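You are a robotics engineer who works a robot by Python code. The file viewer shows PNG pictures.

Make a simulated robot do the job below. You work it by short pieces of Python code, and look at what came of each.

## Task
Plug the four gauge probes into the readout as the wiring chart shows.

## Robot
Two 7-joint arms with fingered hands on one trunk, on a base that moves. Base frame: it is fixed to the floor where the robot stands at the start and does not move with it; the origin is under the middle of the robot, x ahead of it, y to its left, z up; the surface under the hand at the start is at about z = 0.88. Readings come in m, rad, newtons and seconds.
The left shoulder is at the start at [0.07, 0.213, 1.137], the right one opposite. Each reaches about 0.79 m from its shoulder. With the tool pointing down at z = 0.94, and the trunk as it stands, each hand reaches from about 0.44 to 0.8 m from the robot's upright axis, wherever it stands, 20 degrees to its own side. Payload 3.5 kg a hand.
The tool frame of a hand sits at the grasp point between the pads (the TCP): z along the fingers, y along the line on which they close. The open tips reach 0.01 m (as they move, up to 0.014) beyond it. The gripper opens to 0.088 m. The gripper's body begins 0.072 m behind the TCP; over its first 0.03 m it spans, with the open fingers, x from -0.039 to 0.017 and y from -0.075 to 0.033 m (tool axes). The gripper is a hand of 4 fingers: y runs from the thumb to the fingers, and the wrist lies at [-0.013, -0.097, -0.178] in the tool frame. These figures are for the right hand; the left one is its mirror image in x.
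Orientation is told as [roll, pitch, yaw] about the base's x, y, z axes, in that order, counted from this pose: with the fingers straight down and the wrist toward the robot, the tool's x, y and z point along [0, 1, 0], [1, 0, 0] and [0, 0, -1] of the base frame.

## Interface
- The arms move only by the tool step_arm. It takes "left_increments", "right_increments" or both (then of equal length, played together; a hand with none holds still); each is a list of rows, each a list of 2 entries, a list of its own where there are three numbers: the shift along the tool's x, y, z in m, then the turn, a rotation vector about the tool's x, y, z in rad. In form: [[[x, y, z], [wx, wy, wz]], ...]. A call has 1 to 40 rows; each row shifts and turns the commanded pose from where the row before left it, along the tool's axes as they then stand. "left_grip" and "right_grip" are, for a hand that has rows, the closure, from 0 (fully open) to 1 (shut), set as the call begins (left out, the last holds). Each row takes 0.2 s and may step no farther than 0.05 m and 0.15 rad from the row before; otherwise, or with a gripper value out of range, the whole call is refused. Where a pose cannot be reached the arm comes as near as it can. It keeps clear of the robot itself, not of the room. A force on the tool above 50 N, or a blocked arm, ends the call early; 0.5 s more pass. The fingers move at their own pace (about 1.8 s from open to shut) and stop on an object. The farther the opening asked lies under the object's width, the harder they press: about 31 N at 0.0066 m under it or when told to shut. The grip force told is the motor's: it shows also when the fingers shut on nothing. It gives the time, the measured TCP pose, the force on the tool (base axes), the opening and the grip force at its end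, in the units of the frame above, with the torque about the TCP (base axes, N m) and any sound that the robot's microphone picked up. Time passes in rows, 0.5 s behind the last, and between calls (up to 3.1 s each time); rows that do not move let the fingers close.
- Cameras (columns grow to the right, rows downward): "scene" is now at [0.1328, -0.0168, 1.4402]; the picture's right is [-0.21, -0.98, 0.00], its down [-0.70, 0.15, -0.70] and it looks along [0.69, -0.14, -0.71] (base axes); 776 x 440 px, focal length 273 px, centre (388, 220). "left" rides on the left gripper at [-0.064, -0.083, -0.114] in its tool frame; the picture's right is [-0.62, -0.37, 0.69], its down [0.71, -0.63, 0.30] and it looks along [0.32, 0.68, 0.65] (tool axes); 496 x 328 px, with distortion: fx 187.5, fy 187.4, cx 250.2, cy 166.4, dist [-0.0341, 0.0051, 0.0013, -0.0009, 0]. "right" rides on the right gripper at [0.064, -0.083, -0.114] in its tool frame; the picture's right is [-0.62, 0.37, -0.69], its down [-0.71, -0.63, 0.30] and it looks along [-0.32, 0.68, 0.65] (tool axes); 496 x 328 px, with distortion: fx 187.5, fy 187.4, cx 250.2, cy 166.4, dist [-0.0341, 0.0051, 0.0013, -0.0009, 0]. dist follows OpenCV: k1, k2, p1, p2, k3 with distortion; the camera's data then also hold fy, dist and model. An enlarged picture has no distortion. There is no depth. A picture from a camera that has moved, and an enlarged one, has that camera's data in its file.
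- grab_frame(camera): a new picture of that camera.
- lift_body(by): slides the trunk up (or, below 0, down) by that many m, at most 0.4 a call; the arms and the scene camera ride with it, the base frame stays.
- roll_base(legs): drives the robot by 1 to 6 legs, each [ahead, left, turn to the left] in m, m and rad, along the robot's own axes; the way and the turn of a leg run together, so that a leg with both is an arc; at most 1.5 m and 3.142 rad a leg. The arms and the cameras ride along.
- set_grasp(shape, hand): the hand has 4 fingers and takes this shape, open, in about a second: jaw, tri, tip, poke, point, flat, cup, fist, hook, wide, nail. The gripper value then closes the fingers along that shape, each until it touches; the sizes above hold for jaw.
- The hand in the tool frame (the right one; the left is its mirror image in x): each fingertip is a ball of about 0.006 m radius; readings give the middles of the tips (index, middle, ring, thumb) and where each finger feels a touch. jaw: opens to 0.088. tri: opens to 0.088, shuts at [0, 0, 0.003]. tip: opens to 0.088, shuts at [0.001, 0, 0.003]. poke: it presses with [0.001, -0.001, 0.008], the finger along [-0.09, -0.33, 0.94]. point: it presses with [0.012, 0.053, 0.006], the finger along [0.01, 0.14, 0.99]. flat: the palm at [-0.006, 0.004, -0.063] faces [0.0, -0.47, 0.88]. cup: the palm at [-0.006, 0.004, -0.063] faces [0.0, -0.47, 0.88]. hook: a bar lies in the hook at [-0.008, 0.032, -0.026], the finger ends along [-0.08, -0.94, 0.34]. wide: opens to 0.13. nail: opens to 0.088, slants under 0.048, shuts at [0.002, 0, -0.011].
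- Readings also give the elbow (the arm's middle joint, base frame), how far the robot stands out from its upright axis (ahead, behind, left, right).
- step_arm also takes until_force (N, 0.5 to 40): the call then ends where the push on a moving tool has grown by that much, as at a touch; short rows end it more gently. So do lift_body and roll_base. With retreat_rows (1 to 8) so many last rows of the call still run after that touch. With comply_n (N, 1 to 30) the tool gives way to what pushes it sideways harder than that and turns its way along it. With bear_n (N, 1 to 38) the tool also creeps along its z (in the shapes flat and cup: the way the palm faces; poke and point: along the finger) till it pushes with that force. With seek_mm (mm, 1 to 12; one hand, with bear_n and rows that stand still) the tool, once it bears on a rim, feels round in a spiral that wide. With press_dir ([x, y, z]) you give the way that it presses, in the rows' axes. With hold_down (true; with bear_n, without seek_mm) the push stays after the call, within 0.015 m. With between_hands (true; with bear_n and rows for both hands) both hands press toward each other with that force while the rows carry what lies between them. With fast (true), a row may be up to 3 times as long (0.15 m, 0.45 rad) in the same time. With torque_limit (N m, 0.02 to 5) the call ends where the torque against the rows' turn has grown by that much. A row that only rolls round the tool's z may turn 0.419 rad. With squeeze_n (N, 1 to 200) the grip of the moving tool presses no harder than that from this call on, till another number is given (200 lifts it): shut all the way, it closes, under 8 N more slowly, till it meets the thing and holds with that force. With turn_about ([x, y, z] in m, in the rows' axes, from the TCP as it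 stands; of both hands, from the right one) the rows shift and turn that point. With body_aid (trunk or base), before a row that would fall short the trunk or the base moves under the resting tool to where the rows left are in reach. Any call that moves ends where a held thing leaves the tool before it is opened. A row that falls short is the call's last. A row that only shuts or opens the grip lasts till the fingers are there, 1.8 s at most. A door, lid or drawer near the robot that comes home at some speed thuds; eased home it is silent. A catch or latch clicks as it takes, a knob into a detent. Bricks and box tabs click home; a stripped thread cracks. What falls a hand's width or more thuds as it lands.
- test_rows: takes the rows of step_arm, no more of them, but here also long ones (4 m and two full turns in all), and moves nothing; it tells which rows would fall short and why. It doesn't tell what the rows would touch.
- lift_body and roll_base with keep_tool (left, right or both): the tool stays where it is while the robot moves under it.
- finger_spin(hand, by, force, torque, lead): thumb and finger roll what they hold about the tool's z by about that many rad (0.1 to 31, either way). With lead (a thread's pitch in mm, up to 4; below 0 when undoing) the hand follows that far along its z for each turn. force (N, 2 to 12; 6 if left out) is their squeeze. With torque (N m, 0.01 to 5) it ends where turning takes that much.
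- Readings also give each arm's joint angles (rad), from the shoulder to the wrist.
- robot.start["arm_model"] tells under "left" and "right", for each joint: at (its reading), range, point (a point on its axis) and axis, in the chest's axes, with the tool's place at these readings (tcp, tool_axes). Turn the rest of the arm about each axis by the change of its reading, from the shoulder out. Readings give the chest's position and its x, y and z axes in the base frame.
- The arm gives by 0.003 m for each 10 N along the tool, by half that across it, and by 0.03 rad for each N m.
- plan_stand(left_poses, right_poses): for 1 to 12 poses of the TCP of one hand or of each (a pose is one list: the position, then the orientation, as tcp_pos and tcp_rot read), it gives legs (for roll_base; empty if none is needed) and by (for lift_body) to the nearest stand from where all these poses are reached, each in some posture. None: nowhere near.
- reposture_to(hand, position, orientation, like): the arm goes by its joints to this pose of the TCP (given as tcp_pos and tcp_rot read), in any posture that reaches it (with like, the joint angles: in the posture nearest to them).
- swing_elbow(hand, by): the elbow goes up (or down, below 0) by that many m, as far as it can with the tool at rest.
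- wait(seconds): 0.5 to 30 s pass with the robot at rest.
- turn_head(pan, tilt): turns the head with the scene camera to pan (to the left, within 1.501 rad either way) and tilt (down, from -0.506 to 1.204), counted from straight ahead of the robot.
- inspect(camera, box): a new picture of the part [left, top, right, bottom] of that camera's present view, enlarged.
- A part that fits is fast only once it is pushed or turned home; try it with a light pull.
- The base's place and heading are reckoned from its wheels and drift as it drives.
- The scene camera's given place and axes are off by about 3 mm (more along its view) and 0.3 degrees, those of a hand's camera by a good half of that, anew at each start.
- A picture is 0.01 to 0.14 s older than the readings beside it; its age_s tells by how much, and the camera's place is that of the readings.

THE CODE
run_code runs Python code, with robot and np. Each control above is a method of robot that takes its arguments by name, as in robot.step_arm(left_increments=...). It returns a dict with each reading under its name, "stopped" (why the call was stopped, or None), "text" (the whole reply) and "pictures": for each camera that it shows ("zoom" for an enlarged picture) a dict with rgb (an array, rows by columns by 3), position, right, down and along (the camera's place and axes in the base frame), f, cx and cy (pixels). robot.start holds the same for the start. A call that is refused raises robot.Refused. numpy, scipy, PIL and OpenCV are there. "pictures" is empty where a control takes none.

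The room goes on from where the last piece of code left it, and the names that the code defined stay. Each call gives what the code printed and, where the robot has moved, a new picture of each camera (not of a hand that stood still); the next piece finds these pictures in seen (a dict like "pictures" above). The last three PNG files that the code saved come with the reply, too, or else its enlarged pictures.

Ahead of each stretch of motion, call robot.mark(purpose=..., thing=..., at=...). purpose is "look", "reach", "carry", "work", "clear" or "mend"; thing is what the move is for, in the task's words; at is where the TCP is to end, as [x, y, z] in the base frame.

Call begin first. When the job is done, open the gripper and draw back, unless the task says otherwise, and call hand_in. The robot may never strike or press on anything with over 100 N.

Request:
begin()

```text
The code runs in /workdir/runs/start0.
t: 0.0
left_tcp_pos: [0.4789, 0.1474, 1.1926]
left_tcp_rot: [0.0, 0.002, -0.001]
left_force: [-0.4, -1.1, -0.2]
left_moment: [0.01, 0.03, -0.01]
left_grip_width: 0.0877
left_grip_force: 0.0
left_shape: jaw
left_fingertips: [[-0.0046, 0.0493, 0.002], [0.0089, 0.0502, 0.0034], [0.0227, 0.0496, -0.0004], [0.0, -0.0503, 0.0013]]
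left_joint angles: [2.798, 0.464, 0.976, 1.798, 1.152, -0.431, -0.302]
left_elbow: [0.1777, 0.3254, 1.3917]
right_tcp_pos: [0.4713, -0.3301, 1.1795]
right_tcp_rot: [0.0, 0.003, 0.0]
right_force: [0.2, -0.3, 0.1]
right_moment: [0.0, 0.01, 0.01]
right_grip_width: 0.0876
right_grip_force: 0.0
right_shape: jaw
right_fingertips: [[0.0048, 0.0484, 0.0018], [-0.0093, 0.0504, 0.0031], [-0.0236, 0.0498, 0.0001], [-0.0006, -0.0501, 0.0009]]
right_joint angles: [2.793, -0.265, -1.002, 1.796, -1.058, -0.452, 0.082]
right_elbow: [0.1846, -0.1573, 1.4014]
trunk travel left (down, up): [-0.7, 0.14]
robot x, y, heading: [-0.0007, -0.0012, -0.001]
stands out: [0.543, 0.265, 0.396, 0.385]
chest position: [0.0016, 0.0001, 1.1363]
chest axes: [[1.0, 0.0, -0.0025], [0.0, 1.0, 0.0], [0.0025, 0.0, 1.0]]
head pan, tilt: [-0.208, 0.791]
at 0 s; pictures: scene, right, left
```

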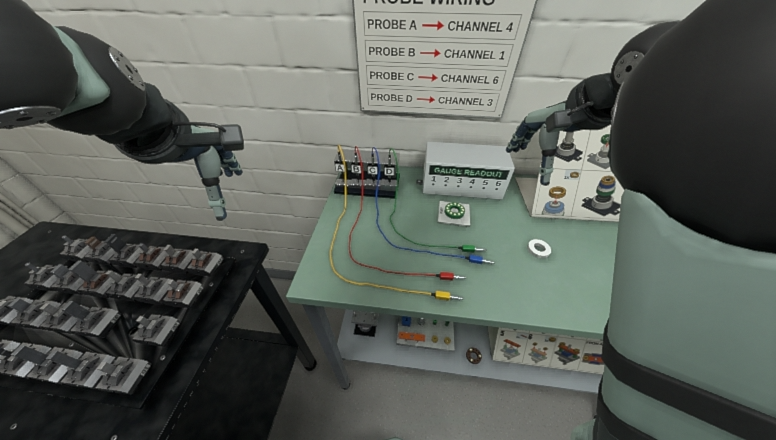

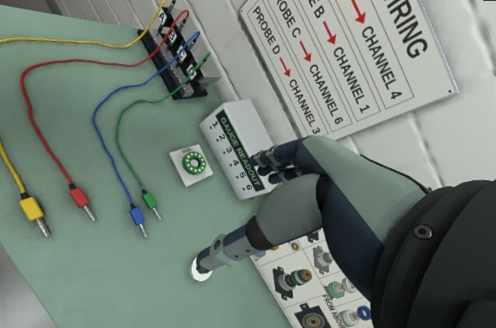

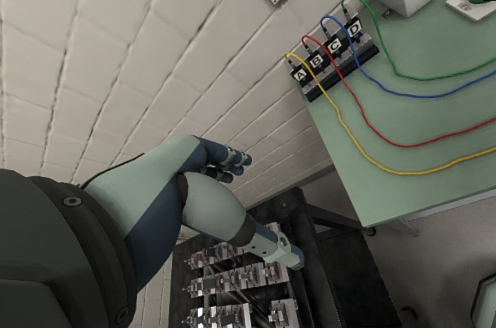

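```python
import numpy as np
from PIL import Image
print(robot.start.keys())
for k,v in robot.start['pictures'].items(): print(k,{a:b for a,b in v.items() if a!='rgb'})
print(robot.start['arm_model'])
Z={}
for n,b in [('a',[320,130,420,210]),('b',[415,130,530,210]),('c',[410,230,530,310])]:
    r=robot.inspect(camera='scene',box=b)
    Z[n]=r['pictures']['zoom']
    print({a:b for a,b in Z[n].items() if a!='rgb'}, Z[n]['rgb'].shape)
    Image.fromarray(Z[n]['rgb']).save(f'z{n}.png')
```

```text
dict_keys(['stopped', 'text', 't', 'left_tcp_pos', 'left_tcp_rot', 'left_force', 'left_moment', 'left_grip_width', 'left_grip_force', 'left_shape', 'left_fingertips', 'left_joint angles', 'left_elbow', 'right_tcp_pos', 'right_tcp_rot', 'right_force', 'right_moment', 'right_grip_width', 'right_grip_force', 'right_shape', 'right_fingertips', 'right_joint angles', 'right_elbow', 'trunk travel left (down, up)', 'robot x, y, heading', 'stands out', 'chest position', 'chest axes', 'head pan, tilt', 'pictures', 'arm_model'])
scene {'position': array([ 0.1328, -0.0168,  1.4402]), 'right': array([-2.062e-01, -9.785e-01,  5.000e-04]), 'down': array([-0.6977,  0.1466, -0.7013]), 'along': array([ 0.6861, -0.1449, -0.7129]), 'f': 273.1, 'cx': 388.0, 'cy': 220.0, 'age_s': 0.12}
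right {'position': array([ 0.3864, -0.2677,  1.2934]), 'right': array([ 0.3693, -0.6189,  0.6932]), 'down': array([-0.6293, -0.7154, -0.3035]), 'along': array([ 0.6839, -0.3241, -0.6537]), 'f': 187.5, 'cx': 250.2, 'cy': 166.4, 'fy': 187.4, 'dist': array([-0.0341,  0.0051,  0.0013, -0.0009,  0.    ]), 'model': 'radial', 'age_s': 0.111}
left {'position': array([0.3955, 0.0812, 1.3069]), 'right': array([-0.369 , -0.62  , -0.6924]), 'down': array([-0.6311,  0.7141, -0.3031]), 'along': array([ 0.6823,  0.3251, -0.6548]), 'f': 187.5, 'cx': 250.2, 'cy': 166.4, 'fy': 187.4, 'dist': array([-0.0341,  0.0051,  0.0013, -0.0009,  0.    ]), 'model': 'radial', 'age_s': 0.112}
{'left': {'at': [2.79846, 0.46478, 0.97546, 1.79821, 1.15244, -0.43075, -0.30142], 'range': [[-1.15192, 2.96706], [-0.40143, 2.56563], [-2.56563, 2.56563], [0.03491, 2.51327], [-1.46608, 1.46608], [-2.00713, 2.00713], [-3.00197, 3.00197]], 'point': [[0.0672, 0.1454, 0.0003], [0.0672, 0.2129, 0.0003], [0.0936, 0.2526, 0.0749], [0.1742, 0.3238, 0.2536], [0.3128, 0.1494, 0.2714], [0.3755, 0.1584, 0.2365], [0.4088, 0.1584, 0.1927]], 'axis': [[0.0, -1.0, 0.0], [-0.9425, 0.0, 0.3342], [-0.2987, -0.4483, -0.8425], [0.6964, 0.5012, -0.5136], [0.4382, 0.2698, 0.8574], [0.2365, -0.9549, 0.1796], [-0.6051, -0.0001, 0.7962]], 'slides': [False, False, False, False, False, False, False], 'tcp': [0.4731, 0.1458, 0.0591], 'tool_axes': [[-0.0001, 1.0, 0.0], [1.0, 0.0001, 0.0041], [0.0041, 0.0, -1.0]]}, 'right': {'at': [2.7927, -0.26581, -1.00147, 1.79647, -1.05837, -0.45256, 0.08221], 'range': [[-1.15192, 2.96706], [-0.40143, 2.56563], [-2.56563, 2.56563], [0.03491, 2.51327], [-1.46608, 1.46608], [-2.00713, 2.00713], [-3.00197, 3.00197]], 'point': [[0.0672, -0.1454, 0.0003], [0.0672, -0.2129, 0.0003], [0.0962, -0.1896, 0.0807], [0.1807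, -0.1588, 0.2689], [0.3032, -0.3452, 0.2551], [0.3676, -0.3426, 0.2223], [0.4008, -0.3426, 0.1785]], 'axis': [[0.0, -1.0, 0.0], [0.9406, 0.0, -0.3395], [0.3276, 0.2628, 0.9076], [0.7442, 0.5201, -0.4192], [-0.4495, -0.0743, -0.8902], [0.0657, -0.9966, 0.05], [0.6046, -0.0001, -0.7966]], 'slides': [False, False, False, False, False, False, False], 'tcp': [0.4651, -0.3301, 0.0448], 'tool_axes': [[-0.0003, 1.0, -0.0003], [1.0, 0.0003, 0.0035], [0.0035, -0.0003, -1.0]]}}
{'position': array([ 0.1328, -0.0168,  1.4402]), 'right': array([-2.062e-01, -9.785e-01,  5.000e-04]), 'down': array([-0.6977,  0.1466, -0.7013]), 'along': array([ 0.6861, -0.1449, -0.7129]), 'f': 1502.0, 'cx': 487.0, 'cy': 495.0, 'age_s': 0.12} (440, 776, 3)
{'position': array([ 0.1328, -0.0168,  1.4402]), 'right': array([-2.062e-01, -9.785e-01,  5.000e-04]), 'down': array([-0.6977,  0.1466, -0.7013]), 'along': array([ 0.6861, -0.1449, -0.7129]), 'f': 1502.0, 'cx': -76.8, 'cy': 495.0, 'age_s': 0.12} (440, 776, 3)
{'position': array([ 0.1328, -0.0168,  1.4402]), 'right': array([-2.062e-01, -9.785e-01,  5.000e-04]), 'down': array([-0.6977,  0.1466, -0.7013]), 'along': array([ 0.6861, -0.1449, -0.7129]), 'f': 1502.0, 'cx': -63.0, 'cy': -55.0, 'age_s': 0.12} (440, 776, 3)
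at 0 s; pictures: za.png, zb.png, zc.png
```

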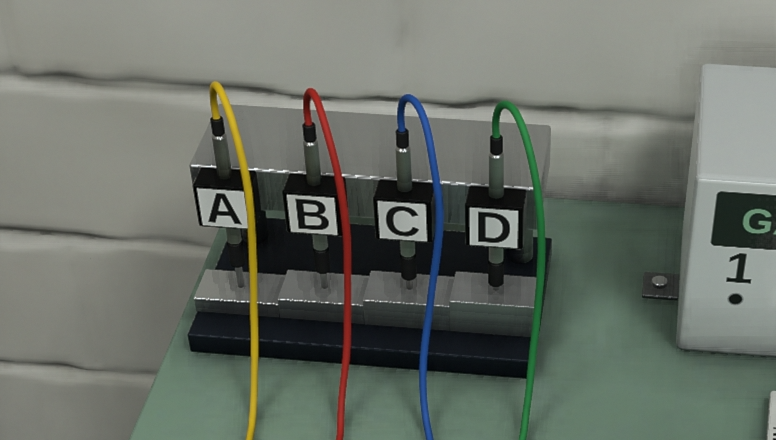

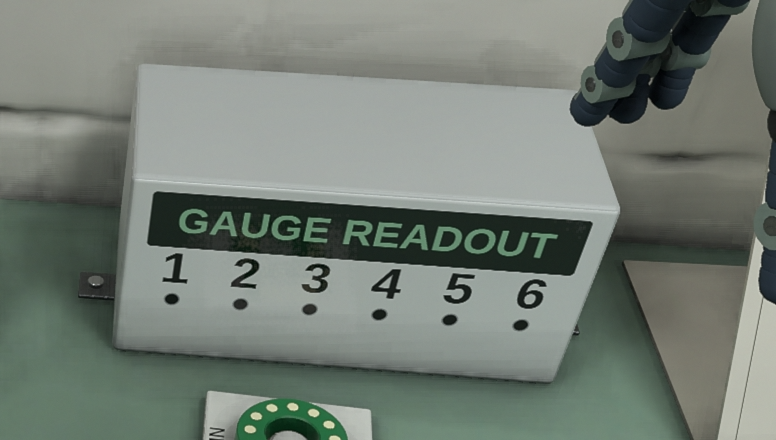

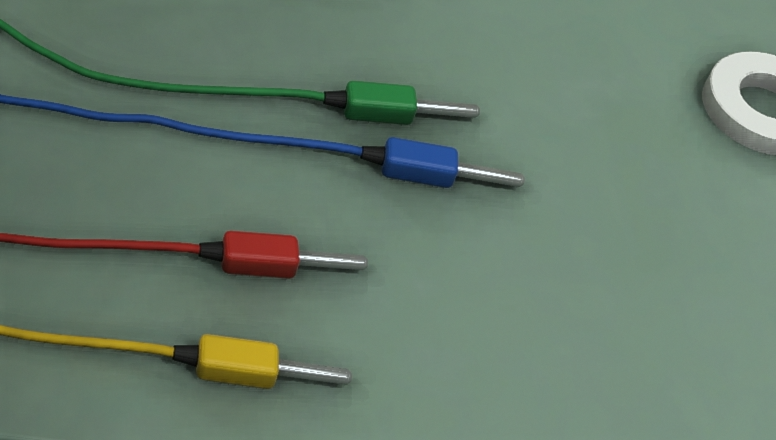

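```python
def zoom(cam,box,name):
    r=robot.inspect(camera=cam,box=box)
    Z[name]=r['pictures']['zoom']
    Image.fromarray(Z[name]['rgb']).save(f'z{name}.png')
    print(name,{a:b for a,b in Z[name].items() if a!='rgb'}, Z[name]['rgb'].shape)
    return Z[name]
zoom('scene',[340,0,550,125],'chart')
zoom('scene',[290,130,600,320],'tab')
zoom('right',[150,90,290,210],'r1')
```

```text
chart {'position': array([ 0.1328, -0.0168,  1.4402]), 'right': array([-2.062e-01, -9.785e-01,  5.000e-04]), 'down': array([-0.6977,  0.1466, -0.7013]), 'along': array([ 0.6861, -0.1449, -0.7129]), 'f': 961.3, 'cx': 187.4, 'cy': 774.4, 'age_s': 0.12} (440, 776, 3)
tab {'position': array([ 0.1328, -0.0168,  1.4402]), 'right': array([-2.062e-01, -9.785e-01,  5.000e-04]), 'down': array([-0.6977,  0.1466, -0.7013]), 'along': array([ 0.6861, -0.1449, -0.7129]), 'f': 632.4, 'cx': 256.0, 'cy': 208.4, 'age_s': 0.12} (440, 776, 3)
r1 {'position': array([ 0.3864, -0.2677,  1.2934]), 'right': array([ 0.3693, -0.6189,  0.6932]), 'down': array([-0.6293, -0.7154, -0.3035]), 'along': array([ 0.6839, -0.3241, -0.6537]), 'f': 499.7, 'cx': 329.8, 'cy': 207.0, 'age_s': 0.111} (324, 496, 3)
at 0 s; pictures: zchart.png, ztab.png, zr1.png
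```

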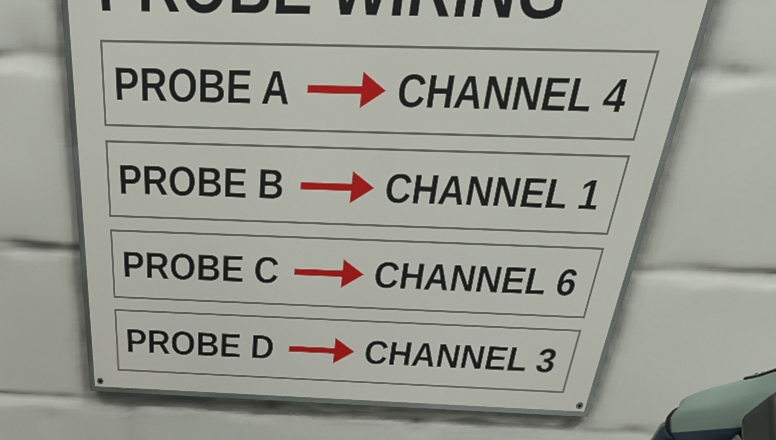

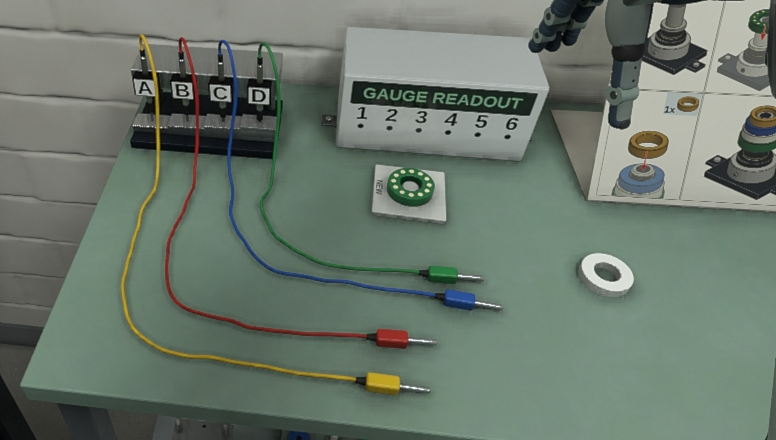

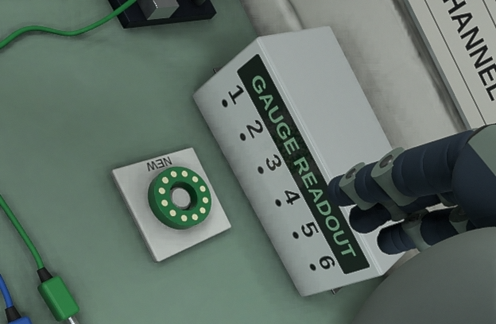

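```python
zoom('right',[0,160,110,250],'r2')
zoom('right',[100,170,190,250],'r3')
zoom('scene',[420,185,500,235],'ring')
```

```text
r2 {'position': array([ 0.3864, -0.2677,  1.2934]), 'right': array([ 0.3693, -0.6189,  0.6932]), 'down': array([-0.6293, -0.7154, -0.3035]), 'along': array([ 0.6839, -0.3241, -0.6537]), 'f': 644.0, 'cx': 933.3, 'cy': 24.7, 'age_s': 0.111} (324, 496, 3)
r3 {'position': array([ 0.3864, -0.2677,  1.2934]), 'right': array([ 0.3693, -0.6189,  0.6932]), 'down': array([-0.6293, -0.7154, -0.3035]), 'along': array([ 0.6839, -0.3241, -0.6537]), 'f': 741.9, 'cx': 671.3, 'cy': -13.9, 'age_s': 0.111} (324, 496, 3)
ring {'position': array([ 0.1328, -0.0168,  1.4402]), 'right': array([-2.062e-01, -9.785e-01,  5.000e-04]), 'down': array([-0.6977,  0.1466, -0.7013]), 'along': array([ 0.6861, -0.1449, -0.7129]), 'f': 2403.3, 'cx': -245.6, 'cy': 308.0, 'age_s': 0.12} (440, 776, 3)
at 0 s; pictures: zr2.png, zr3.png, zring.png
```

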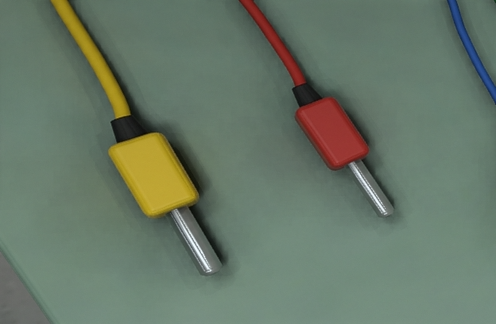

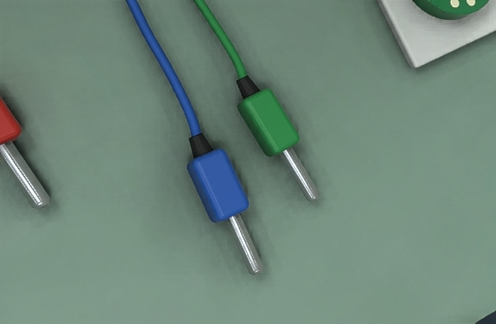

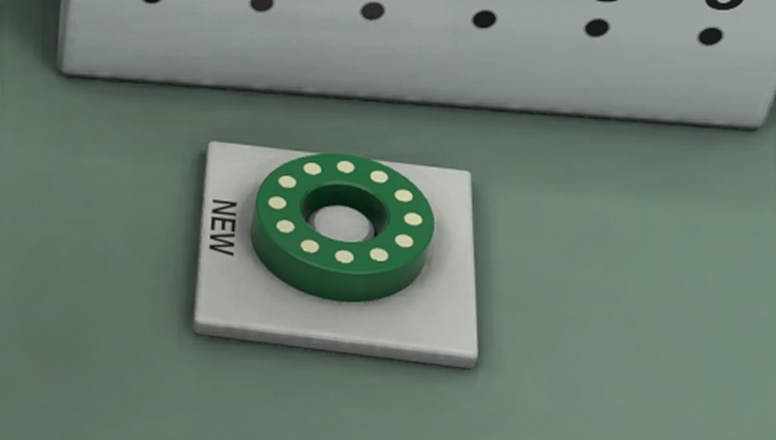

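```python
import cv2
from scipy.spatial.transform import Rotation as Rot
np.set_printoptions(precision=4,suppress=True,linewidth=160)
def ray(P,u,v):
    if 'dist' in P and P['dist'] is not None:
        K=np.array([[P['f'],0,P['cx']],[0,P.get('fy',P['f']),P['cy']],[0,0,1]])
        x,y=cv2.undistortPoints(np.array([[[u,v]]],float),K,np.array(P['dist']))[0,0]
    else:
        x,y=(u-P['cx'])/P['f'],(v-P['cy'])/P['f']
    d=np.array(P['right'])*x+np.array(P['down'])*y+np.array(P['along'])
    return np.array(P['position'],float),d/np.linalg.norm(d)
def tri(*obs):
    A=np.zeros((3,3));b=np.zeros(3);rs=[]
    for P,u,v in obs:
        o,d=ray(P,u,v);M=np.eye(3)-np.outer(d,d);A+=M;b+=M@o;rs.append((o,M))
    p=np.linalg.solve(A,b)
    return p,[float(np.linalg.norm(M@(p-o))) for o,M in rs]
def onz(P,u,v,z):
    o,d=ray(P,u,v);return o+d*(z-o[2])/d[2]
def proj(P,p):
    q=np.array(p)-P['position'];x,y,z=q@P['right'],q@P['down'],q@P['along']
    x/=z;y/=z
    if 'dist' in P and P['dist'] is not None:
        k1,k2,p1,p2,k3=P['dist'];r2=x*x+y*y;s=1+k1*r2+k2*r2*r2
        x,y=x*s+2*p1*x*y+p2*(r2+2*x*x),y*s+p1*(r2+2*y*y)+2*p2*x*y
    return np.array([P['cx']+P['f']*x,P['cy']+P.get('fy',P['f'])*y])
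def dark(P,u,v,r=9):
    g=P['rgb'].astype(float).mean(2)
    u0,v0=int(round(u)),int(round(v))
    s=g[v0-r:v0+r+1,u0-r:u0+r+1]
    hi=np.percentile(s,80);lo=s.min()
    m=(s<(hi+lo)/2).astype(np.uint8)
    n,l=cv2.connectedComponents(m);k=l[r,r]
    mm=cv2.dilate((l==k).astype(np.uint8),np.ones((3,3)))
    w=np.clip(hi-s,0,None)*mm
    yy,xx=np.mgrid[-r:r+1,-r:r+1]
    return u0+(w*xx).sum()/w.sum(),v0+(w*yy).sum()/w.sum(),(l==k).sum()
sb=[(171.5,299),(240,304),(309.5,309),(379,314.5),(449.5,320),(520.5,325)]
sr=[(224.5,103),(242.5,136),(260.5,170),(278,203),(295.5,235),(312.5,267)]
S0=[]
for a,b in zip(sb,sr):
    A=dark(Z['b'],*a,r=11);B=dark(Z['r1'],*b,r=7)
    p,e=tri((Z['b'],A[0],A[1]),(Z['r1'],B[0],B[1]));S0.append(p)
    print(np.round(A,1),np.round(B,1),p,np.round(e,4))
S0=np.array(S0)
print('box corners')
for n,a,b in [('topfrontL',(134,180),(259,37)),('topbackL',(140,65),(330,27)),('botL',(114,348),(193,96)),('botR',(553,381),(302,296)),('topfrontR',(619,211),(381,275))]:
    print(n,tri((Z['b'],*a),(Z['r1'],*b)))
print('plugs')
for n,a,zz,b in [('ytip',(351,377),'r2',(213,273)),('rtip',(367,263),'r2',(389,214)),('btip',(523,181),'r3',(258,273)),('gtip',(479,111),'r3',(315,199)),
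 ('yboot',(174,352),'r2',(121,118)),('rboot',(200,249),'r2',(300,86)),('bboot',(362,153),'r3',(197,137)),('gboot',(324,97),'r3',(243,78))]:
    print(n,tri((Z['c'],*a),(Z[zz],*b)))
print('ring')
for n,a,b in [('c1',(210,142),(189,147)),('c2',(471,171),(231,226)),('c3',(477,357),(159,261)),('c4',(194,322),(113,170)),('top',(345,210),(181,195))]:
    print(n,tri((Z['ring'],*a),(Z['r1'],*b)))
```

```text
[171.2 298.6 112. ] [224.3 102.9  30. ] [ 0.7598 -0.2906  0.9181] [0.0015 0.0015]
[239.9 303.8 116. ] [242.3 136.5  32. ] [ 0.7481 -0.327   0.9174] [0.0014 0.0014]
[309.2 309.  122. ] [260.1 169.7  29. ] [ 0.7365 -0.3635  0.9167] [0.0013 0.0013]
[378.9 314.2 121. ] [277.8 202.5  26. ] [ 0.7251 -0.4003  0.9156] [0.0012 0.0012]
[449.3 319.5 117. ] [295.1 234.8  27. ] [ 0.7136 -0.4372  0.9146] [0.0011 0.0011]
[520.2 324.8 122. ] [312.3 266.7  27. ] [ 0.7024 -0.4746  0.9133] [0.001 0.001]
box corners
topfrontL (array([ 0.7725, -0.2649,  0.9935]), [0.0030345669396953283, 0.0030345669396954294])
topbackL (array([ 0.8838, -0.3042,  0.9936]), [0.002250461019278662, 0.002250461019278753])
botL (array([ 0.7747, -0.2659,  0.8742]), [0.0015137217949267132, 0.0015137217949269983])
botR (array([ 0.696 , -0.5037,  0.8724]), [0.001456470527093114, 0.0014564705270931743])
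topfrontR (array([ 0.699 , -0.5067,  0.9861]), [0.0005634623824507173, 0.0005634623824506961])
plugs
ytip (array([ 0.3938, -0.2434,  0.8837]), [0.0001638793186402373, 0.00016387931864019522])
rtip (array([ 0.4437, -0.2716,  0.8824]), [0.0005974583709706635, 0.0005974583709708448])
btip (array([ 0.47  , -0.359 ,  0.8809]), [0.0001134421318346525, 0.00011344213183449977])
gtip (array([ 0.5111, -0.3571,  0.8816]), [0.0004780094156597407, 0.000478009415659729])
yboot (array([ 0.419 , -0.1763,  0.8846]), [0.0004740471232975865, 0.00047404712329763573])
rboot (array([ 0.4643, -0.203 ,  0.8839]), [0.0004596162038986208, 0.0004596162038986459])
bboot (array([ 0.5002, -0.2942,  0.8803]), [0.0002540686605521658, 0.00025406866055224185])
gboot (array([ 0.5341, -0.2889,  0.8816]), [0.0005405246838380711, 0.0005405246838380993])
ring
c1 (array([ 0.7125, -0.3   ,  0.8875]), [0.0010615200295777778, 0.0010615200295779228])
c2 (array([ 0.6858, -0.3857,  0.8819]), [0.0015010430192724706, 0.0015010430192726313])
c3 (array([ 0.6059, -0.3538,  0.8776]), [0.001133904893183112, 0.0011339048931831453])
c4 (array([ 0.6389, -0.2695,  0.8787]), [0.0012366045635597255, 0.001236604563559317])
top (array([ 0.6557, -0.3243,  0.9023]), [0.0008015541414954958, 0.0008015541414955974])
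at 0 s; pictures: none, as the robot has not moved
```

```python
R0=np.array([[0,1,0],[1,0,0],[0,0,-1]],float).T
def rpy2R(r): return Rot.from_euler('xyz',r).as_matrix()@R0
def R2rpy(R): return Rot.from_matrix(R@R0.T).as_euler('xyz')
UP=np.array([0,0,1.])
def hd(yaw): return np.array([np.cos(yaw),np.sin(yaw),0])
def Rg(yaw,th):
    p=hd(yaw);z=np.sin(th)*p-np.cos(th)*UP;x=-np.cos(th)*p-np.sin(th)*UP
    return np.array([x,np.cross(z,x),z]).T
def rows_from(poses,p0,Ra):
    out=[]
    for p,R in poses:
        out.append([list(map(float,Ra.T@(p-p0))),list(map(float,Rot.from_matrix(Ra.T@R).as_rotvec()))]);p0,Ra=p,R
    return out
last=robot.start
def cur(r=None):
    r=r or last
    return np.array(r['right_tcp_pos']),rpy2R(r['right_tcp_rot'])
d2r=np.pi/180
G={'g':(np.array([0.526,-0.312,0.886]),-108.6*d2r,2),'b':(np.array([0.490,-0.316,0.886]),-115*d2r,5),'r':(np.array([0.457,-0.226,0.886]),-106.7*d2r,0),'y':(np.array([0.411,-0.199,0.886]),-110.6*d2r,3)}
ny=-17.3*d2r
for th in [15,25,35]:
  print('=== th',th)
  P=[]
  for k,(p,y,s) in G.items():
    q=S0[s].copy()
    P+= [(p+0.05*UP,Rg(y,th*d2r)),(p,Rg(y,th*d2r)),(p+0.07*UP,Rg(y,th*d2r)),(q-0.06*hd(ny)+0.03*UP,Rg(ny,th*d2r)),(q-0.018*hd(ny),Rg(ny,th*d2r)),(q-0.05*hd(ny)+0.07*UP,Rg(ny,th*d2r))]
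  for i in range(4):
    try:
        r=robot.test_rows(right_increments=rows_from(P[6*i:6*i+6],*cur()))
        print(i,r['text'])
    except robot.Refused as e: print('ref',e)
  for a in (0,1):
    sel=[P[6*i+j] for i in range(4) for j in (1,3,4)]
  print(robot.plan_stand(right_poses=[list(map(float,np.r_[p,R2rpy(R)])) for p,R in sel])['text'])
print('table edge')
for u,v in [(22,386),(300,412),(560,438),(131,140)]: print(onz(Z['tab'],u,v,0.876))
```

```text
=== th 15
0 right hand would fall short: row 5, 6 (row 5: the arm is stretched; short by 0.047 m and 0.0 rad; no clear posture reaches the last pose from here; it does with the base 0.1 m ahead and 0.0 to the left; it does with the tool turned by [-0.157, -0.506, 0.0] rad about the base axes; with body_aid the robot looks for a place from which the rows are in reach)
right fingertips at the last pose, as now bent (base frame): [[0.698, -0.301, 0.984], [0.711, -0.304, 0.987], [0.724, -0.307, 0.994], [0.673, -0.396, 0.986]]
1 right hand would fall short: row 4, 5, 6 (row 4: the arm is stretched; short by 0.01 m and 0.07 rad; no clear posture reaches the last pose from here; it does with the base 0.1 m ahead and 0.0 to the left; it does with the tool turned by [-0.157, -0.506, 0.0] rad about the base axes; with body_aid the robot looks for a place from which the rows are in reach)
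right fingertips at the last pose, as now bent (base frame): [[0.664, -0.412, 0.981], [0.677, -0.415, 0.983], [0.69, -0.419, 0.99], [0.639, -0.508, 0.983]]
2 right hand would fall short: row 1, 5, 6 (row 1: the arm would meet the robot's body; short by 0.144 m and 0.209 rad; no clear posture reaches the last pose from here; it does with the base 0.1 m ahead and 0.0 to the left; it does with the tool turned by [-0.157, -0.506, 0.0] rad about the base axes; with body_aid the robot looks for a place from which the rows are in reach)
right fingertips at the last pose, as now bent (base frame): [[0.721, -0.228, 0.986], [0.735, -0.231, 0.988], [0.747, -0.235, 0.995], [0.696, -0.324, 0.988]]
3 right hand would fall short: row 1, 2, 3, 4, 5, 6 (row 1: the arm would meet the robot's body; short by 0.195 m and 0.314 rad; no clear posture reaches the last pose from here; it does with the base 0.1 m ahead and 0.0 to the left; it does with the tool turned by [-0.157, -0.506, 0.0] rad about the base axes; with body_aid the robot looks for a place from which the rows are in reach)
right fingertips at the last pose, as now bent (base frame): [[0.687, -0.337, 0.983], [0.7, -0.34, 0.986], [0.712, -0.344, 0.992], [0.662, -0.433, 0.985]]
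legs: [[0.075, -0.15, 0.0], [0.0, 0.0, 0.262]]
by: 0.0
=== th 25
0 right hand would fall short: row 5 (row 5: the arm is stretched; short by 0.012 m and 0.0 rad; another posture of the arm reaches the last pose; with body_aid the robot looks for a place from which the rows are in reach)
right fingertips at the last pose, as now bent (base frame): [[0.699, -0.301, 0.984], [0.711, -0.304, 0.989], [0.722, -0.307, 0.997], [0.673, -0.397, 0.987]]
1 right hand would fall short: row 1, 5, 6 (row 1: the arm would meet the robot's body; short by 0.135 m and 0.332 rad; another posture of the arm reaches the last pose; with body_aid the robot looks for a place from which the rows are in reach)
right fingertips at the last pose, as now bent (base frame): [[0.665, -0.412, 0.98], [0.677, -0.415, 0.985], [0.688, -0.418, 0.994], [0.639, -0.508, 0.983]]
2 right hand would fall short: row 1, 5 (row 1: the arm would meet the robot's body; short by 0.177 m and 0.349 rad; another posture of the arm reaches the last pose; with body_aid the robot looks for a place from which the rows are in reach)
right fingertips at the last pose, as now bent (base frame): [[0.722, -0.228, 0.985], [0.735, -0.231, 0.99], [0.746, -0.234, 0.999], [0.696, -0.324, 0.988]]
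3 right hand would fall short: row 1, 2, 3, 4, 5 (row 1: the arm would meet the robot's body; short by 0.209 m and 0.419 rad; another posture of the arm reaches the last pose; with body_aid the robot looks for a place from which the rows are in reach)
right fingertips at the last pose, as now bent (base frame): [[0.687, -0.338, 0.982], [0.7, -0.341, 0.988], [0.711, -0.344, 0.996], [0.662, -0.433, 0.985]]
legs: [[0.075, -0.15, 0.0], [0.0, 0.0, 0.262]]
by: 0.0
=== th 35
0 right hand would fall short: row 1 (row 1: the arm would meet the robot's body; short by 0.167 m and 0.471 rad; another posture of the arm reaches the last pose; with body_aid the robot looks for a place from which the rows are in reach)
right fingertips at the last pose, as now bent (base frame): [[0.699, -0.301, 0.983], [0.711, -0.304, 0.99], [0.72, -0.306, 1.001], [0.673, -0.397, 0.986]]
1 right hand would fall short: row 1, 5 (row 1: the arm would meet the robot's body; short by 0.171 m and 0.524 rad; another posture of the arm reaches the last pose; with body_aid the robot looks for a place from which the rows are in reach)
right fingertips at the last pose, as now bent (base frame): [[0.665, -0.412, 0.979], [0.677, -0.415, 0.987], [0.686, -0.418, 0.997], [0.639, -0.508, 0.983]]
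2 right hand would fall short: row 1, 2, 3, 4 (row 1: the arm would meet the robot's body; short by 0.196 m and 0.506 rad; another posture of the arm reaches the last pose; with body_aid the robot looks for a place from which the rows are in reach)
right fingertips at the last pose, as now bent (base frame): [[0.723, -0.228, 0.984], [0.734, -0.231, 0.992], [0.744, -0.234, 1.002], [0.696, -0.324, 0.988]]
3 right hand would fall short: row 1, 2, 3, 4 (row 1: the arm would meet the robot's body; short by 0.224 m and 0.559 rad; another posture of the arm reaches the last pose; with body_aid the robot looks for a place from which the rows are in reach)
right fingertips at the last pose, as now bent (base frame): [[0.688, -0.338, 0.982], [0.7, -0.34, 0.989], [0.709, -0.343, 0.999], [0.662, -0.433, 0.985]]
legs: [[0.075, -0.075, 0.0], [0.0, 0.0, 0.262]]
by: 0.0
table edge
[0.484  0.1434 0.876 ]
[ 0.4016 -0.1164  0.876 ]
[ 0.3274 -0.3446  0.876 ]
[0.8433 0.0121 0.876 ]
at 0 s; pictures: scene
```

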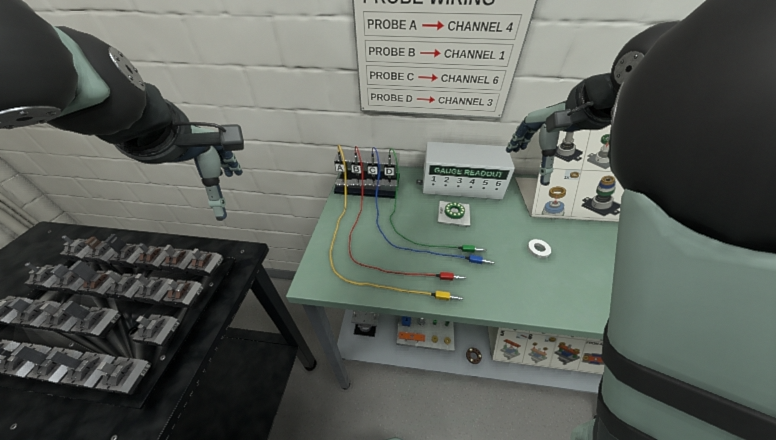

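```python
from scipy.optimize import least_squares
AM=robot.start['arm_model']['right']
q0=np.array(AM['at']);RNG=np.array(AM['range']);PT=np.array(AM['point']);AX=np.array(AM['axis']);AX/=np.linalg.norm(AX,axis=1)[:,None]
TCP0=np.array(AM['tcp']);TR0=np.array(AM['tool_axes']).T
def rod(a,t):
    K=np.array([[0,-a[2],a[1]],[a[2],0,-a[0]],[-a[1],a[0],0]]);return np.eye(3)+np.sin(t)*K+(1-np.cos(t))*K@K
def fk(q):
    R=np.eye(3);t=np.zeros(3);pts=[];axs=[]
    for i in range(7):
        pts.append(R@PT[i]+t);axs.append(R@AX[i])
        Ri=rod(AX[i],q[i]-q0[i]);t=t+R@(PT[i]-Ri@PT[i]);R=R@Ri
    return R@TCP0+t,R@TR0,np.array(pts),np.array(axs)
def ik(p,R,qs,n=60):
    q=qs.copy()
    for it in range(n):
        pp,RR,pts,axs=fk(q)
        e=np.r_[p-pp,0.3*Rot.from_matrix(R@RR.T).as_rotvec()]
        if np.linalg.norm(e)<2e-4: return q,True
        J=np.vstack([np.cross(axs,pp-pts).T,0.3*axs.T])
        dq=J.T@np.linalg.solve(J@J.T+1e-4*np.eye(6),e)
        dq*=min(1,0.4/np.abs(dq).max())
        q=np.clip(q+dq,RNG[:,0],RNG[:,1])
    return q,False
def tobase(p,R,b):
    Rz=Rot.from_euler('z',-b[2]).as_matrix()
    return Rz@(p-np.array([b[0],b[1],0])),Rz@R
CH=np.array([0.0016,0,1.1363])
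rng=np.random.default_rng(0)
def sols(p,R,dz=0,N=25):
    out=[]
    for i in range(N):
        qs=q0 if i==0 else rng.uniform(RNG[:,0],RNG[:,1])
        q,ok=ik(p-CH-dz*UP,R,qs)
        if ok: out.append(q)
    return out
for th in (20,):
  for nm,(p,R) in [('y',(G['y'][0],Rg(G['y'][1],th*d2r))),('g',(G['g'][0],Rg(G['g'][1],th*d2r))),('s6',(S0[5]-0.06*hd(ny),Rg(ny,th*d2r)))]:
    print(nm)
    for q in sorted(sols(p,R),key=lambda q:q[0]):
        _,_,pts,_=fk(q);print(q.round(2),'elbow',(pts[3]+CH).round(2),'wr',(pts[5]+CH).round(2),'marg',np.minimum(q-RNG[:,0],RNG[:,1]-q).min().round(2))
```

```text
y
[2.08 0.18 0.87 2.24 1.47 0.23 0.63] elbow [ 0.33 -0.24  1.27] wr [ 0.34 -0.12  1.06] marg 0.0
[2.08 0.18 0.87 2.24 1.47 0.23 0.63] elbow [ 0.33 -0.24  1.27] wr [ 0.34 -0.12  1.06] marg 0.0
[2.08 0.18 0.87 2.24 1.47 0.23 0.63] elbow [ 0.33 -0.24  1.27] wr [ 0.34 -0.12  1.06] marg 0.0
[ 2.26 -0.02  0.64  2.26  1.14  0.17  0.67] elbow [ 0.31 -0.19  1.31] wr [ 0.34 -0.12  1.06] marg 0.25
[ 2.47 -0.4   0.33  2.28  0.61  0.1   0.76] elbow [ 0.26 -0.09  1.33] wr [ 0.34 -0.12  1.06] marg 0.0
[ 2.47 -0.4   0.33  2.28  0.61  0.1   0.76] elbow [ 0.26 -0.09  1.33] wr [ 0.34 -0.12  1.06] marg 0.0
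[ 2.47 -0.4   0.33  2.28  0.61  0.1   0.76] elbow [ 0.26 -0.09  1.33] wr [ 0.34 -0.12  1.06] marg 0.0
g
[-1.15  2.53 -2.27  1.79  1.28  0.45 -0.22] elbow [ 0.31 -0.36  1.22] wr [ 0.45 -0.23  1.06] marg 0.0
[ 0.58  0.63  2.53  1.88 -0.55  1.84 -3.  ] elbow [ 0.23 -0.37  0.94] wr [ 0.45 -0.23  1.06] marg 0.0
[ 0.94  0.75  1.93  1.78 -1.35  1.97  2.89] elbow [ 0.26 -0.39  1.01] wr [ 0.45 -0.23  1.06] marg 0.03
[ 1.81  0.71  1.17  1.75  1.47  0.57 -0.3 ] elbow [ 0.31 -0.38  1.18] wr [ 0.45 -0.23  1.06] marg 0.0
[ 1.81  0.71  1.17  1.75  1.47  0.57 -0.3 ] elbow [ 0.31 -0.38  1.18] wr [ 0.45 -0.23  1.06] marg 0.0
[ 1.87  0.68  1.07  1.77  1.4   0.53 -0.27] elbow [ 0.31 -0.38  1.2 ] wr [ 0.45 -0.23  1.06] marg 0.06
[ 2.11  0.5   0.64  1.82  1.12  0.36 -0.15] elbow [ 0.31 -0.34  1.25] wr [ 0.45 -0.23  1.06] marg 0.35
[ 2.14  0.46  0.59  1.82  1.07  0.33 -0.12] elbow [ 0.31 -0.33  1.26] wr [ 0.45 -0.23  1.06] marg 0.4
[ 2.15  0.44  0.56  1.83  1.05  0.32 -0.11] elbow [ 0.31 -0.33  1.27] wr [ 0.45 -0.23  1.06] marg 0.42
[ 2.21 -0.4  -0.38  1.9   0.03  0.09  0.41] elbow [ 0.31 -0.11  1.28] wr [ 0.45 -0.23  1.06] marg 0.0
[ 2.23 -0.37 -0.34  1.9   0.07  0.09  0.39] elbow [ 0.31 -0.12  1.29] wr [ 0.45 -0.23  1.06] marg 0.04
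[2.25 0.24 0.29 1.86 0.79 0.22 0.01] elbow [ 0.31 -0.27  1.3 ] wr [ 0.45 -0.23  1.06] marg 0.64
[ 2.25 -0.29 -0.25  1.9   0.17  0.09  0.33] elbow [ 0.31 -0.14  1.3 ] wr [ 0.45 -0.23  1.06] marg 0.11
s6
at 0 s; pictures: none, as the robot has not moved
```

```python
import time,re
def cyc(k,th,extra=0.0):
    p,y,s=G[k];q=S0[s].copy();q[2]=0.916
    return [(p+0.05*UP,Rg(y,th*d2r)),(p,Rg(y,th*d2r)),(p+0.07*UP,Rg(y,th*d2r)),(q-0.075*hd(ny)+0.03*UP,Rg(ny,th*d2r)),(q-(0.018-extra)*hd(ny),Rg(ny,th*d2r)),(q-0.05*hd(ny)+0.07*UP,Rg(ny,th*d2r))]
def trial(b,dz,th,keys,extra=0.015):
    P=[]
    for k in keys: P+=cyc(k,th,extra)
    P=[tobase(p-dz*UP,R,b) for p,R in P]
    r=robot.test_rows(right_increments=rows_from(P,*cur()))
    return r
t=time.time()
r=trial((0.075,-0.15,0.262),0,20,'gbr');print(r.keys());print(r['text'],time.time()-t)
r=trial((0.075,-0.15,0.262),0,20,'y');print(r['text'],time.time()-t)
r=trial((0.075,-0.05,0.1),0,20,'y');print(r['text'],time.time()-t)
```

```text
dict_keys(['stopped', 'text', 'right hand would fall short', 'right fingertips at the last pose, as now bent (base frame)', 'pictures'])
right hand would fall short: row 1, 2, 3, 4, 10, 13, 14, 15 (row 1: the arm would meet the robot's body; short by 0.172 m and 0.436 rad; another posture of the arm reaches the last pose; with body_aid the robot looks for a place from which the rows are in reach)
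right fingertips at the last pose, as now bent (base frame): [[0.604, -0.243, 0.983], [0.616, -0.249, 0.987], [0.627, -0.256, 0.995], [0.555, -0.329, 0.986]] 3.8773367404937744
right hand would fall short: row 1, 2, 3, 4 (row 1: the arm would meet the robot's body; short by 0.307 m and 0.611 rad; another posture of the arm reaches the last pose; with body_aid the robot looks for a place from which the rows are in reach)
right fingertips at the last pose, as now bent (base frame): [[0.543, -0.34, 0.983], [0.554, -0.346, 0.987], [0.565, -0.353, 0.994], [0.493, -0.426, 0.985]] 4.52305006980896
right hand would fall short: row 1, 2, 3, 4 (row 1: the arm would meet the robot's body; short by 0.277 m and 0.506 rad; another posture of the arm reaches the last pose; with body_aid the robot looks for a place from which the rows are in reach)
right fingertips at the last pose, as now bent (base frame): [[0.58, -0.347, 0.983], [0.593, -0.352, 0.987], [0.604, -0.356, 0.994], [0.546, -0.44, 0.986]] 5.3794920444488525
at 0 s; pictures: scene
```

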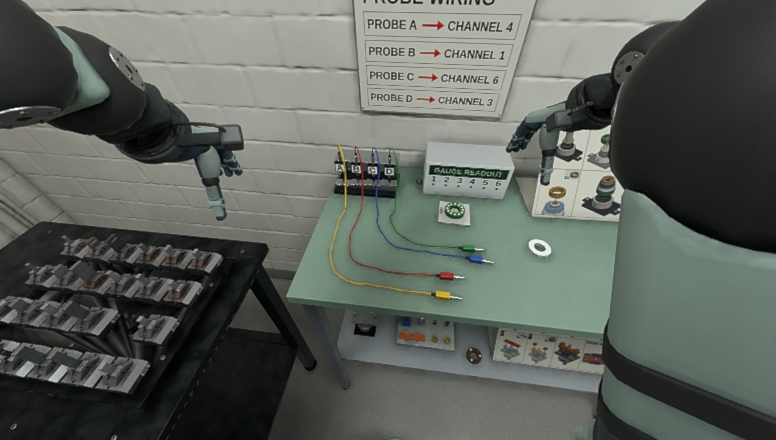

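```python
def family(p,R,N=30):
    S=sols(p,R,N=N)
    S=[q for q in S if abs(q[2])<2.0 and q[0]>0]
    return sorted(S,key=lambda q:fk(q)[2][3][1])
def show(b,dz,th,items):
    print('== base',b,'dz',dz,'th',th)
    for nm,(p,R) in items:
        pb,Rb=tobase(p-dz*UP,R,b)
        F=family(pb,Rb)
        print(nm,pb.round(3),len(F))
        if F:
          for i in sorted(set([0,len(F)//2,len(F)-1])):
            q=F[i];pts=fk(q)[2];print('   ',q.round(2),'elbow',(pts[3]+CH).round(2),'wr',(pts[5]+CH).round(2))
th=20
items=[('y',cyc('y',th)[1]),('g',cyc('g',th)[1]),('s1',cyc('r',th)[4]),('s6',cyc('b',th)[4])]
show((0.075,-0.1,0.262),0,th,items)
show((0.07,-0.05,0.1),0,th,items)
show((0.07,-0.05,0.1),0.1,th,items)
```

```text
== base (0.075, -0.1, 0.262) dz 0 th 20
y [ 0.299 -0.183  0.886] 0
g [ 0.381 -0.322  0.886] 9
    [2.17 0.53 0.66 2.36 1.47 0.34 0.6 ] elbow [ 0.3  -0.35  1.27] wr [ 0.33 -0.23  1.06]
    [2.33 0.25 0.35 2.37 1.08 0.3  0.63] elbow [ 0.3  -0.28  1.32] wr [ 0.33 -0.23  1.06]
    [ 2.39 -0.4  -0.16  2.39  0.28  0.25  0.72] elbow [ 0.28 -0.1   1.32] wr [ 0.33 -0.23  1.06]
s1 [ 0.597 -0.352  0.916] 13
    [ 1.46  1.05  1.78  1.33  0.98 -0.14 -2.4 ] elbow [ 0.24 -0.45  1.12] wr [ 0.5  -0.41  1.09]
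    [ 2.25  0.57 -0.08  1.43 -0.39 -0.36 -1.47] elbow [ 0.28 -0.37  1.27] wr [ 0.5  -0.41  1.09]
    [ 1.1  -0.09 -1.92  1.3   1.06  1.92  2.13] elbow [ 0.34 -0.21  1.01] wr [ 0.5  -0.41  1.09]
s6 [ 0.494 -0.515  0.916] 8
    [ 1.94  1.39  1.14  1.26  0.92 -0.52 -2.65] elbow [ 0.15 -0.5   1.15] wr [ 0.4  -0.57  1.09]
    [ 2.57  1.04 -0.23  1.38 -0.13 -0.69 -1.97] elbow [ 0.17 -0.47  1.24] wr [ 0.4  -0.57  1.09]
    [ 1.97  0.59 -1.    1.04 -1.47 -0.08 -1.1 ] elbow [ 0.29 -0.4   1.21] wr [ 0.4  -0.57  1.09]
== base (0.07, -0.05, 0.1) dz 0 th 20
y [ 0.324 -0.182  0.886] 8
    [ 2.12 -0.06  0.95  2.51  1.47  0.03  1.16] elbow [ 0.33 -0.17  1.28] wr [ 0.26 -0.1   1.06]
    [ 2.49 -0.4   0.67  2.51  0.85  0.03  1.16] elbow [ 0.25 -0.08  1.33] wr [ 0.26 -0.1   1.06]
    [ 2.49 -0.4   0.67  2.51  0.85  0.03  1.16] elbow [ 0.25 -0.08  1.33] wr [ 0.26 -0.1   1.06]
g [ 0.428 -0.306  0.886] 9
    [2.09 0.59 0.78 2.21 1.47 0.43 0.31] elbow [ 0.3  -0.36  1.25] wr [ 0.36 -0.22  1.06]
    [ 2.39 -0.07  0.08  2.26  0.6   0.28  0.46] elbow [ 0.29 -0.19  1.33] wr [ 0.36 -0.22  1.06]
    [ 2.37 -0.4  -0.18  2.27  0.21  0.25  0.55] elbow [ 0.28 -0.1   1.31] wr [ 0.36 -0.22  1.06]
s1 [ 0.646 -0.301  0.916] 7
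    [ 1.87  0.76  0.92  1.15  0.47 -0.52 -2.13] elbow [ 0.29 -0.4   1.19] wr [ 0.56 -0.37  1.09]
    [ 2.    0.31 -0.31  1.04 -0.87 -0.37 -1.08] elbow [ 0.33 -0.31  1.23] wr [ 0.56 -0.37  1.09]
    [ 1.79  0.11 -0.98  0.78 -1.33  0.13 -0.61] elbow [ 0.36 -0.27  1.18] wr [ 0.56 -0.37  1.09]
s6 [ 0.57  -0.479  0.916] 11
    [ 2.05  1.01  0.52  1.03  0.28 -0.87 -2.27] elbow [ 0.23 -0.45  1.19] wr [ 0.49 -0.55  1.09]
    [ 1.71  0.76 -0.32  0.37 -1.35 -0.59 -0.86] elbow [ 0.28 -0.42  1.14] wr [ 0.49 -0.55  1.09]
    [ 1.77  0.75 -0.36  0.48 -1.31 -0.58 -0.94] elbow [ 0.28 -0.42  1.15] wr [ 0.49 -0.55  1.09]
== base (0.07, -0.05, 0.1) dz 0.1 th 20
y [ 0.324 -0.182  0.786] 7
    [ 1.78 -0.18  0.71  2.28  1.47  0.3   1.23] elbow [ 0.35 -0.14  1.17] wr [ 0.26 -0.1   0.96]
    [ 1.94 -0.4   0.54  2.3   1.13  0.24  1.26] elbow [ 0.33 -0.08  1.21] wr [ 0.26 -0.1   0.96]
    [ 1.94 -0.4   0.54  2.3   1.13  0.24  1.26] elbow [ 0.33 -0.08  1.21] wr [ 0.26 -0.1   0.96]
g [ 0.428 -0.306  0.786] 11
    [ 1.01  0.88  1.3   2.01 -1.47  1.89 -2.85] elbow [ 0.24 -0.42  1.02] wr [ 0.36 -0.22  0.96]
    [1.7  0.6  0.87 2.01 1.47 0.71 0.29] elbow [ 0.32 -0.36  1.15] wr [ 0.36 -0.22  0.96]
    [ 1.99 -0.4  -0.2   2.1   0.34  0.39  0.73] elbow [ 0.33 -0.1   1.22] wr [ 0.36 -0.22  0.96]
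s1 [ 0.646 -0.301  0.816] 7
    [ 1.7   0.66  0.66  1.04  0.04 -0.5  -1.94] elbow [ 0.31 -0.38  1.15] wr [ 0.56 -0.37  0.99]
    [ 1.64  0.23 -0.58  0.73 -1.07 -0.06 -0.84] elbow [ 0.35 -0.3   1.13] wr [ 0.56 -0.37  0.99]
    [ 1.38  0.02 -1.67  0.59 -1.22  0.88 -0.17] elbow [ 0.36 -0.25  1.08] wr [ 0.56 -0.37  0.99]
s6 [ 0.57  -0.479  0.816] 13
    [ 1.68  0.97  0.61  0.89 -0.04 -0.82 -2.16] elbow [ 0.25 -0.45  1.13] wr [ 0.49 -0.55  0.99]
    [ 1.37  0.92  1.52  0.57  0.92 -0.72 -3.  ] elbow [ 0.27 -0.43  1.1 ] wr [ 0.49 -0.55  0.99]
    [ 0.97  0.42 -1.96  0.64  0.85  1.61  1.69] elbow [ 0.29 -0.36  1.  ] wr [ 0.49 -0.55  0.99]
at 0 s; pictures: none, as the robot has not moved
```

```python
def nullwalk(p,R,q,steps=40,h=0.08):
    # samples of the self-motion through q, ignoring limits
    out=[q.copy()]
    for sg in (1,-1):
        qq=q.copy();prev=None
        for i in range(steps):
            pp,RR,pts,axs=fk(qq);J=np.vstack([np.cross(axs,pp-pts).T,0.3*axs.T])
            n=np.linalg.svd(J)[2][-1]
            if prev is None: n=n*sg*np.sign(n[2])
            elif n@prev<0: n=-n
            prev=n
            e=np.r_[p-pp,0.3*Rot.from_matrix(R@RR.T).as_rotvec()]
            qq=qq+h*n+np.linalg.pinv(J)@e
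            if np.minimum(qq-RNG[:,0],RNG[:,1]-qq).min()<0: break
            out.append(qq.copy())
    return out
def score(q):
    pts=fk(q)[2]+CH
    m=np.minimum(q-RNG[:,0],RNG[:,1]-q)
    m[3]=min(m[3],q[3]-0.45)
    return m.min()
def best(p,R,seed):
    q,ok=ik(p-CH,R,seed)
    if not ok: return -1,None
    L=nullwalk(p-CH,R,q,steps=14,h=0.15)
    s=[score(x) for x in L];i=int(np.argmax(s));return s[i],L[i]
sg=np.array([2.25,0.24,0.29,1.86,0.79,0.22,0.01]);si=np.array([2.1,0.7,0.2,1.3,-0.1,-0.5,-1.7])
res=[]
t=time.time()
for th in (20,):
 for h in (-0.15,0,0.15,0.3):
  for bx in (-0.04,0.0,0.04,0.08):
   for by in (-0.05,-0.1,-0.15,-0.2):
    edge=0.417-(0.952*bx-0.306*by)
    if edge<0.32: continue
    for dz in (0,0.08):
      sc=[]
      for (p,R),sd in [(cyc('y',th)[1],sg),(cyc('r',th,0.01)[4],si),(cyc('b',th,0.01)[4],si)]:
        s,q=best(*tobase(p-dz*UP,R,(bx,by,h)),sd);sc.append(s)
        if s<0.05:break
      if len(sc)==3: res.append((min(sc),th,bx,by,h,dz,round(edge,3),np.round(sc,2)))
res.sort(key=lambda r:-r[0])
for r in res[:25]: print(r)
print(time.time()-t)
```

```text
(np.float64(0.25163196140959737), 20, 0.0, -0.1, 0.3, 0.08, 0.386, array([0.27, 0.31, 0.25]))
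(np.float64(0.24485362519952106), 20, 0.0, -0.15, 0.3, 0, 0.371, array([0.24, 0.49, 0.6 ]))
(np.float64(0.18710733342893973), 20, 0.04, -0.1, 0.3, 0.08, 0.348, array([0.19, 0.66, 0.6 ]))
(np.float64(0.1864204547545445), 20, 0.04, -0.15, 0.3, 0, 0.333, array([0.19, 0.8 , 0.7 ]))
(np.float64(0.18288909313907836), 20, 0.0, -0.15, 0.3, 0.08, 0.371, array([0.18, 0.37, 0.49]))
(np.float64(0.18029579389229933), 20, 0.04, -0.1, 0.15, 0, 0.348, array([0.18, 0.57, 0.57]))
(np.float64(0.17731132437839436), 20, 0.0, -0.1, 0.3, 0, 0.386, array([0.18, 0.44, 0.4 ]))
(np.float64(0.1514770714824259), 20, 0.04, -0.05, 0.15, 0.08, 0.364, array([0.19, 0.36, 0.15]))
(np.float64(0.15137781461673794), 20, 0.0, -0.15, 0.15, 0, 0.371, array([0.15, 0.17, 0.42]))
(np.float64(0.14449618016300986), 20, 0.0, -0.2, 0.3, 0, 0.356, array([0.14, 0.5 , 0.74]))
(np.float64(0.13383129102950403), 20, 0.04, -0.1, 0, 0, 0.348, array([0.13, 0.26, 0.35]))
(np.float64(0.1327576214403292), 20, 0.04, -0.15, 0.15, 0, 0.333, array([0.13, 0.6 , 0.73]))
(np.float64(0.1310358283827835), 20, 0.04, -0.1, 0.15, 0.08, 0.348, array([0.13, 0.45, 0.45]))
(np.float64(0.11344625602610114), 20, 0.0, -0.2, 0.3, 0.08, 0.356, array([0.11, 0.37, 0.64]))
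(np.float64(0.11339802453005476), 20, 0.04, -0.15, 0.3, 0.08, 0.333, array([0.11, 0.71, 0.77]))
(np.float64(0.10634302276279067), 20, 0.0, -0.1, 0.15, 0, 0.386, array([0.23, 0.11, 0.18]))
(np.float64(0.10130307210978362), 20, 0.08, -0.05, 0.15, 0.08, 0.326, array([0.1 , 0.7 , 0.53]))
(np.float64(0.10129642299662844), 20, 0.08, -0.05, -0.15, 0, 0.326, array([0.1 , 0.29, 0.19]))
(np.float64(0.09574975450521928), 20, 0.04, -0.05, 0.3, 0.08, 0.364, array([0.1 , 0.58, 0.34]))
(np.float64(0.08420517353756546), 20, 0.08, -0.05, 0, 0.08, 0.326, array([0.08, 0.48, 0.34]))
(np.float64(0.0651149548435696), 20, 0.04, -0.15, 0.15, 0.08, 0.333, array([0.07, 0.48, 0.63]))
(np.float64(0.062042659547880186), 20, 0.04, -0.1, 0, 0.08, 0.348, array([0.06, 0.06, 0.19]))
(np.float64(0.05971641829366914), 20, 0.0, -0.2, 0.15, 0, 0.356, array([0.06, 0.15, 0.57]))
(np.float64(0.059279642152963774), 20, 0.08, -0.05, 0, 0, 0.326, array([0.06, 0.59, 0.47]))
(np.float64(0.05889336277496371), 20, 0.04, -0.05, 0.15, 0, 0.364, array([0.06, 0.49, 0.32]))
9.646118640899658
at 0 s; pictures: none, as the robot has not moved
```

```python
zoom('scene',[428,284,468,307],'ys');zoom('right',[10,188,70,242],'yr')
zoom('scene',[455,238,500,268],'gbs')
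```

```text
ys {'position': array([ 0.1328, -0.0168,  1.4402]), 'right': array([-0.2062, -0.9785,  0.0005]), 'down': array([-0.6977,  0.1466, -0.7013]), 'along': array([ 0.6861, -0.1449, -0.7129]), 'f': 4369.6, 'cx': -572.0, 'cy': -988.0, 'age_s': 0.12} (440, 776, 3)
yr {'position': array([ 0.3864, -0.2677,  1.2934]), 'right': array([ 0.3693, -0.6189,  0.6932]), 'down': array([-0.6293, -0.7154, -0.3035]), 'along': array([ 0.6839, -0.3241, -0.6537]), 'f': 1072.4, 'cx': 1494.6, 'cy': -125.6, 'age_s': 0.111} (324, 496, 3)
gbs {'position': array([ 0.1328, -0.0168,  1.4402]), 'right': array([-0.2062, -0.9785,  0.0005]), 'down': array([-0.6977,  0.1466, -0.7013]), 'along': array([ 0.6861, -0.1449, -0.7129]), 'f': 4005.4, 'cx': -924.7, 'cy': -264.0, 'age_s': 0.12} (440, 776, 3)
at 0 s; pictures: zys.png, zyr.png, zgbs.png
```

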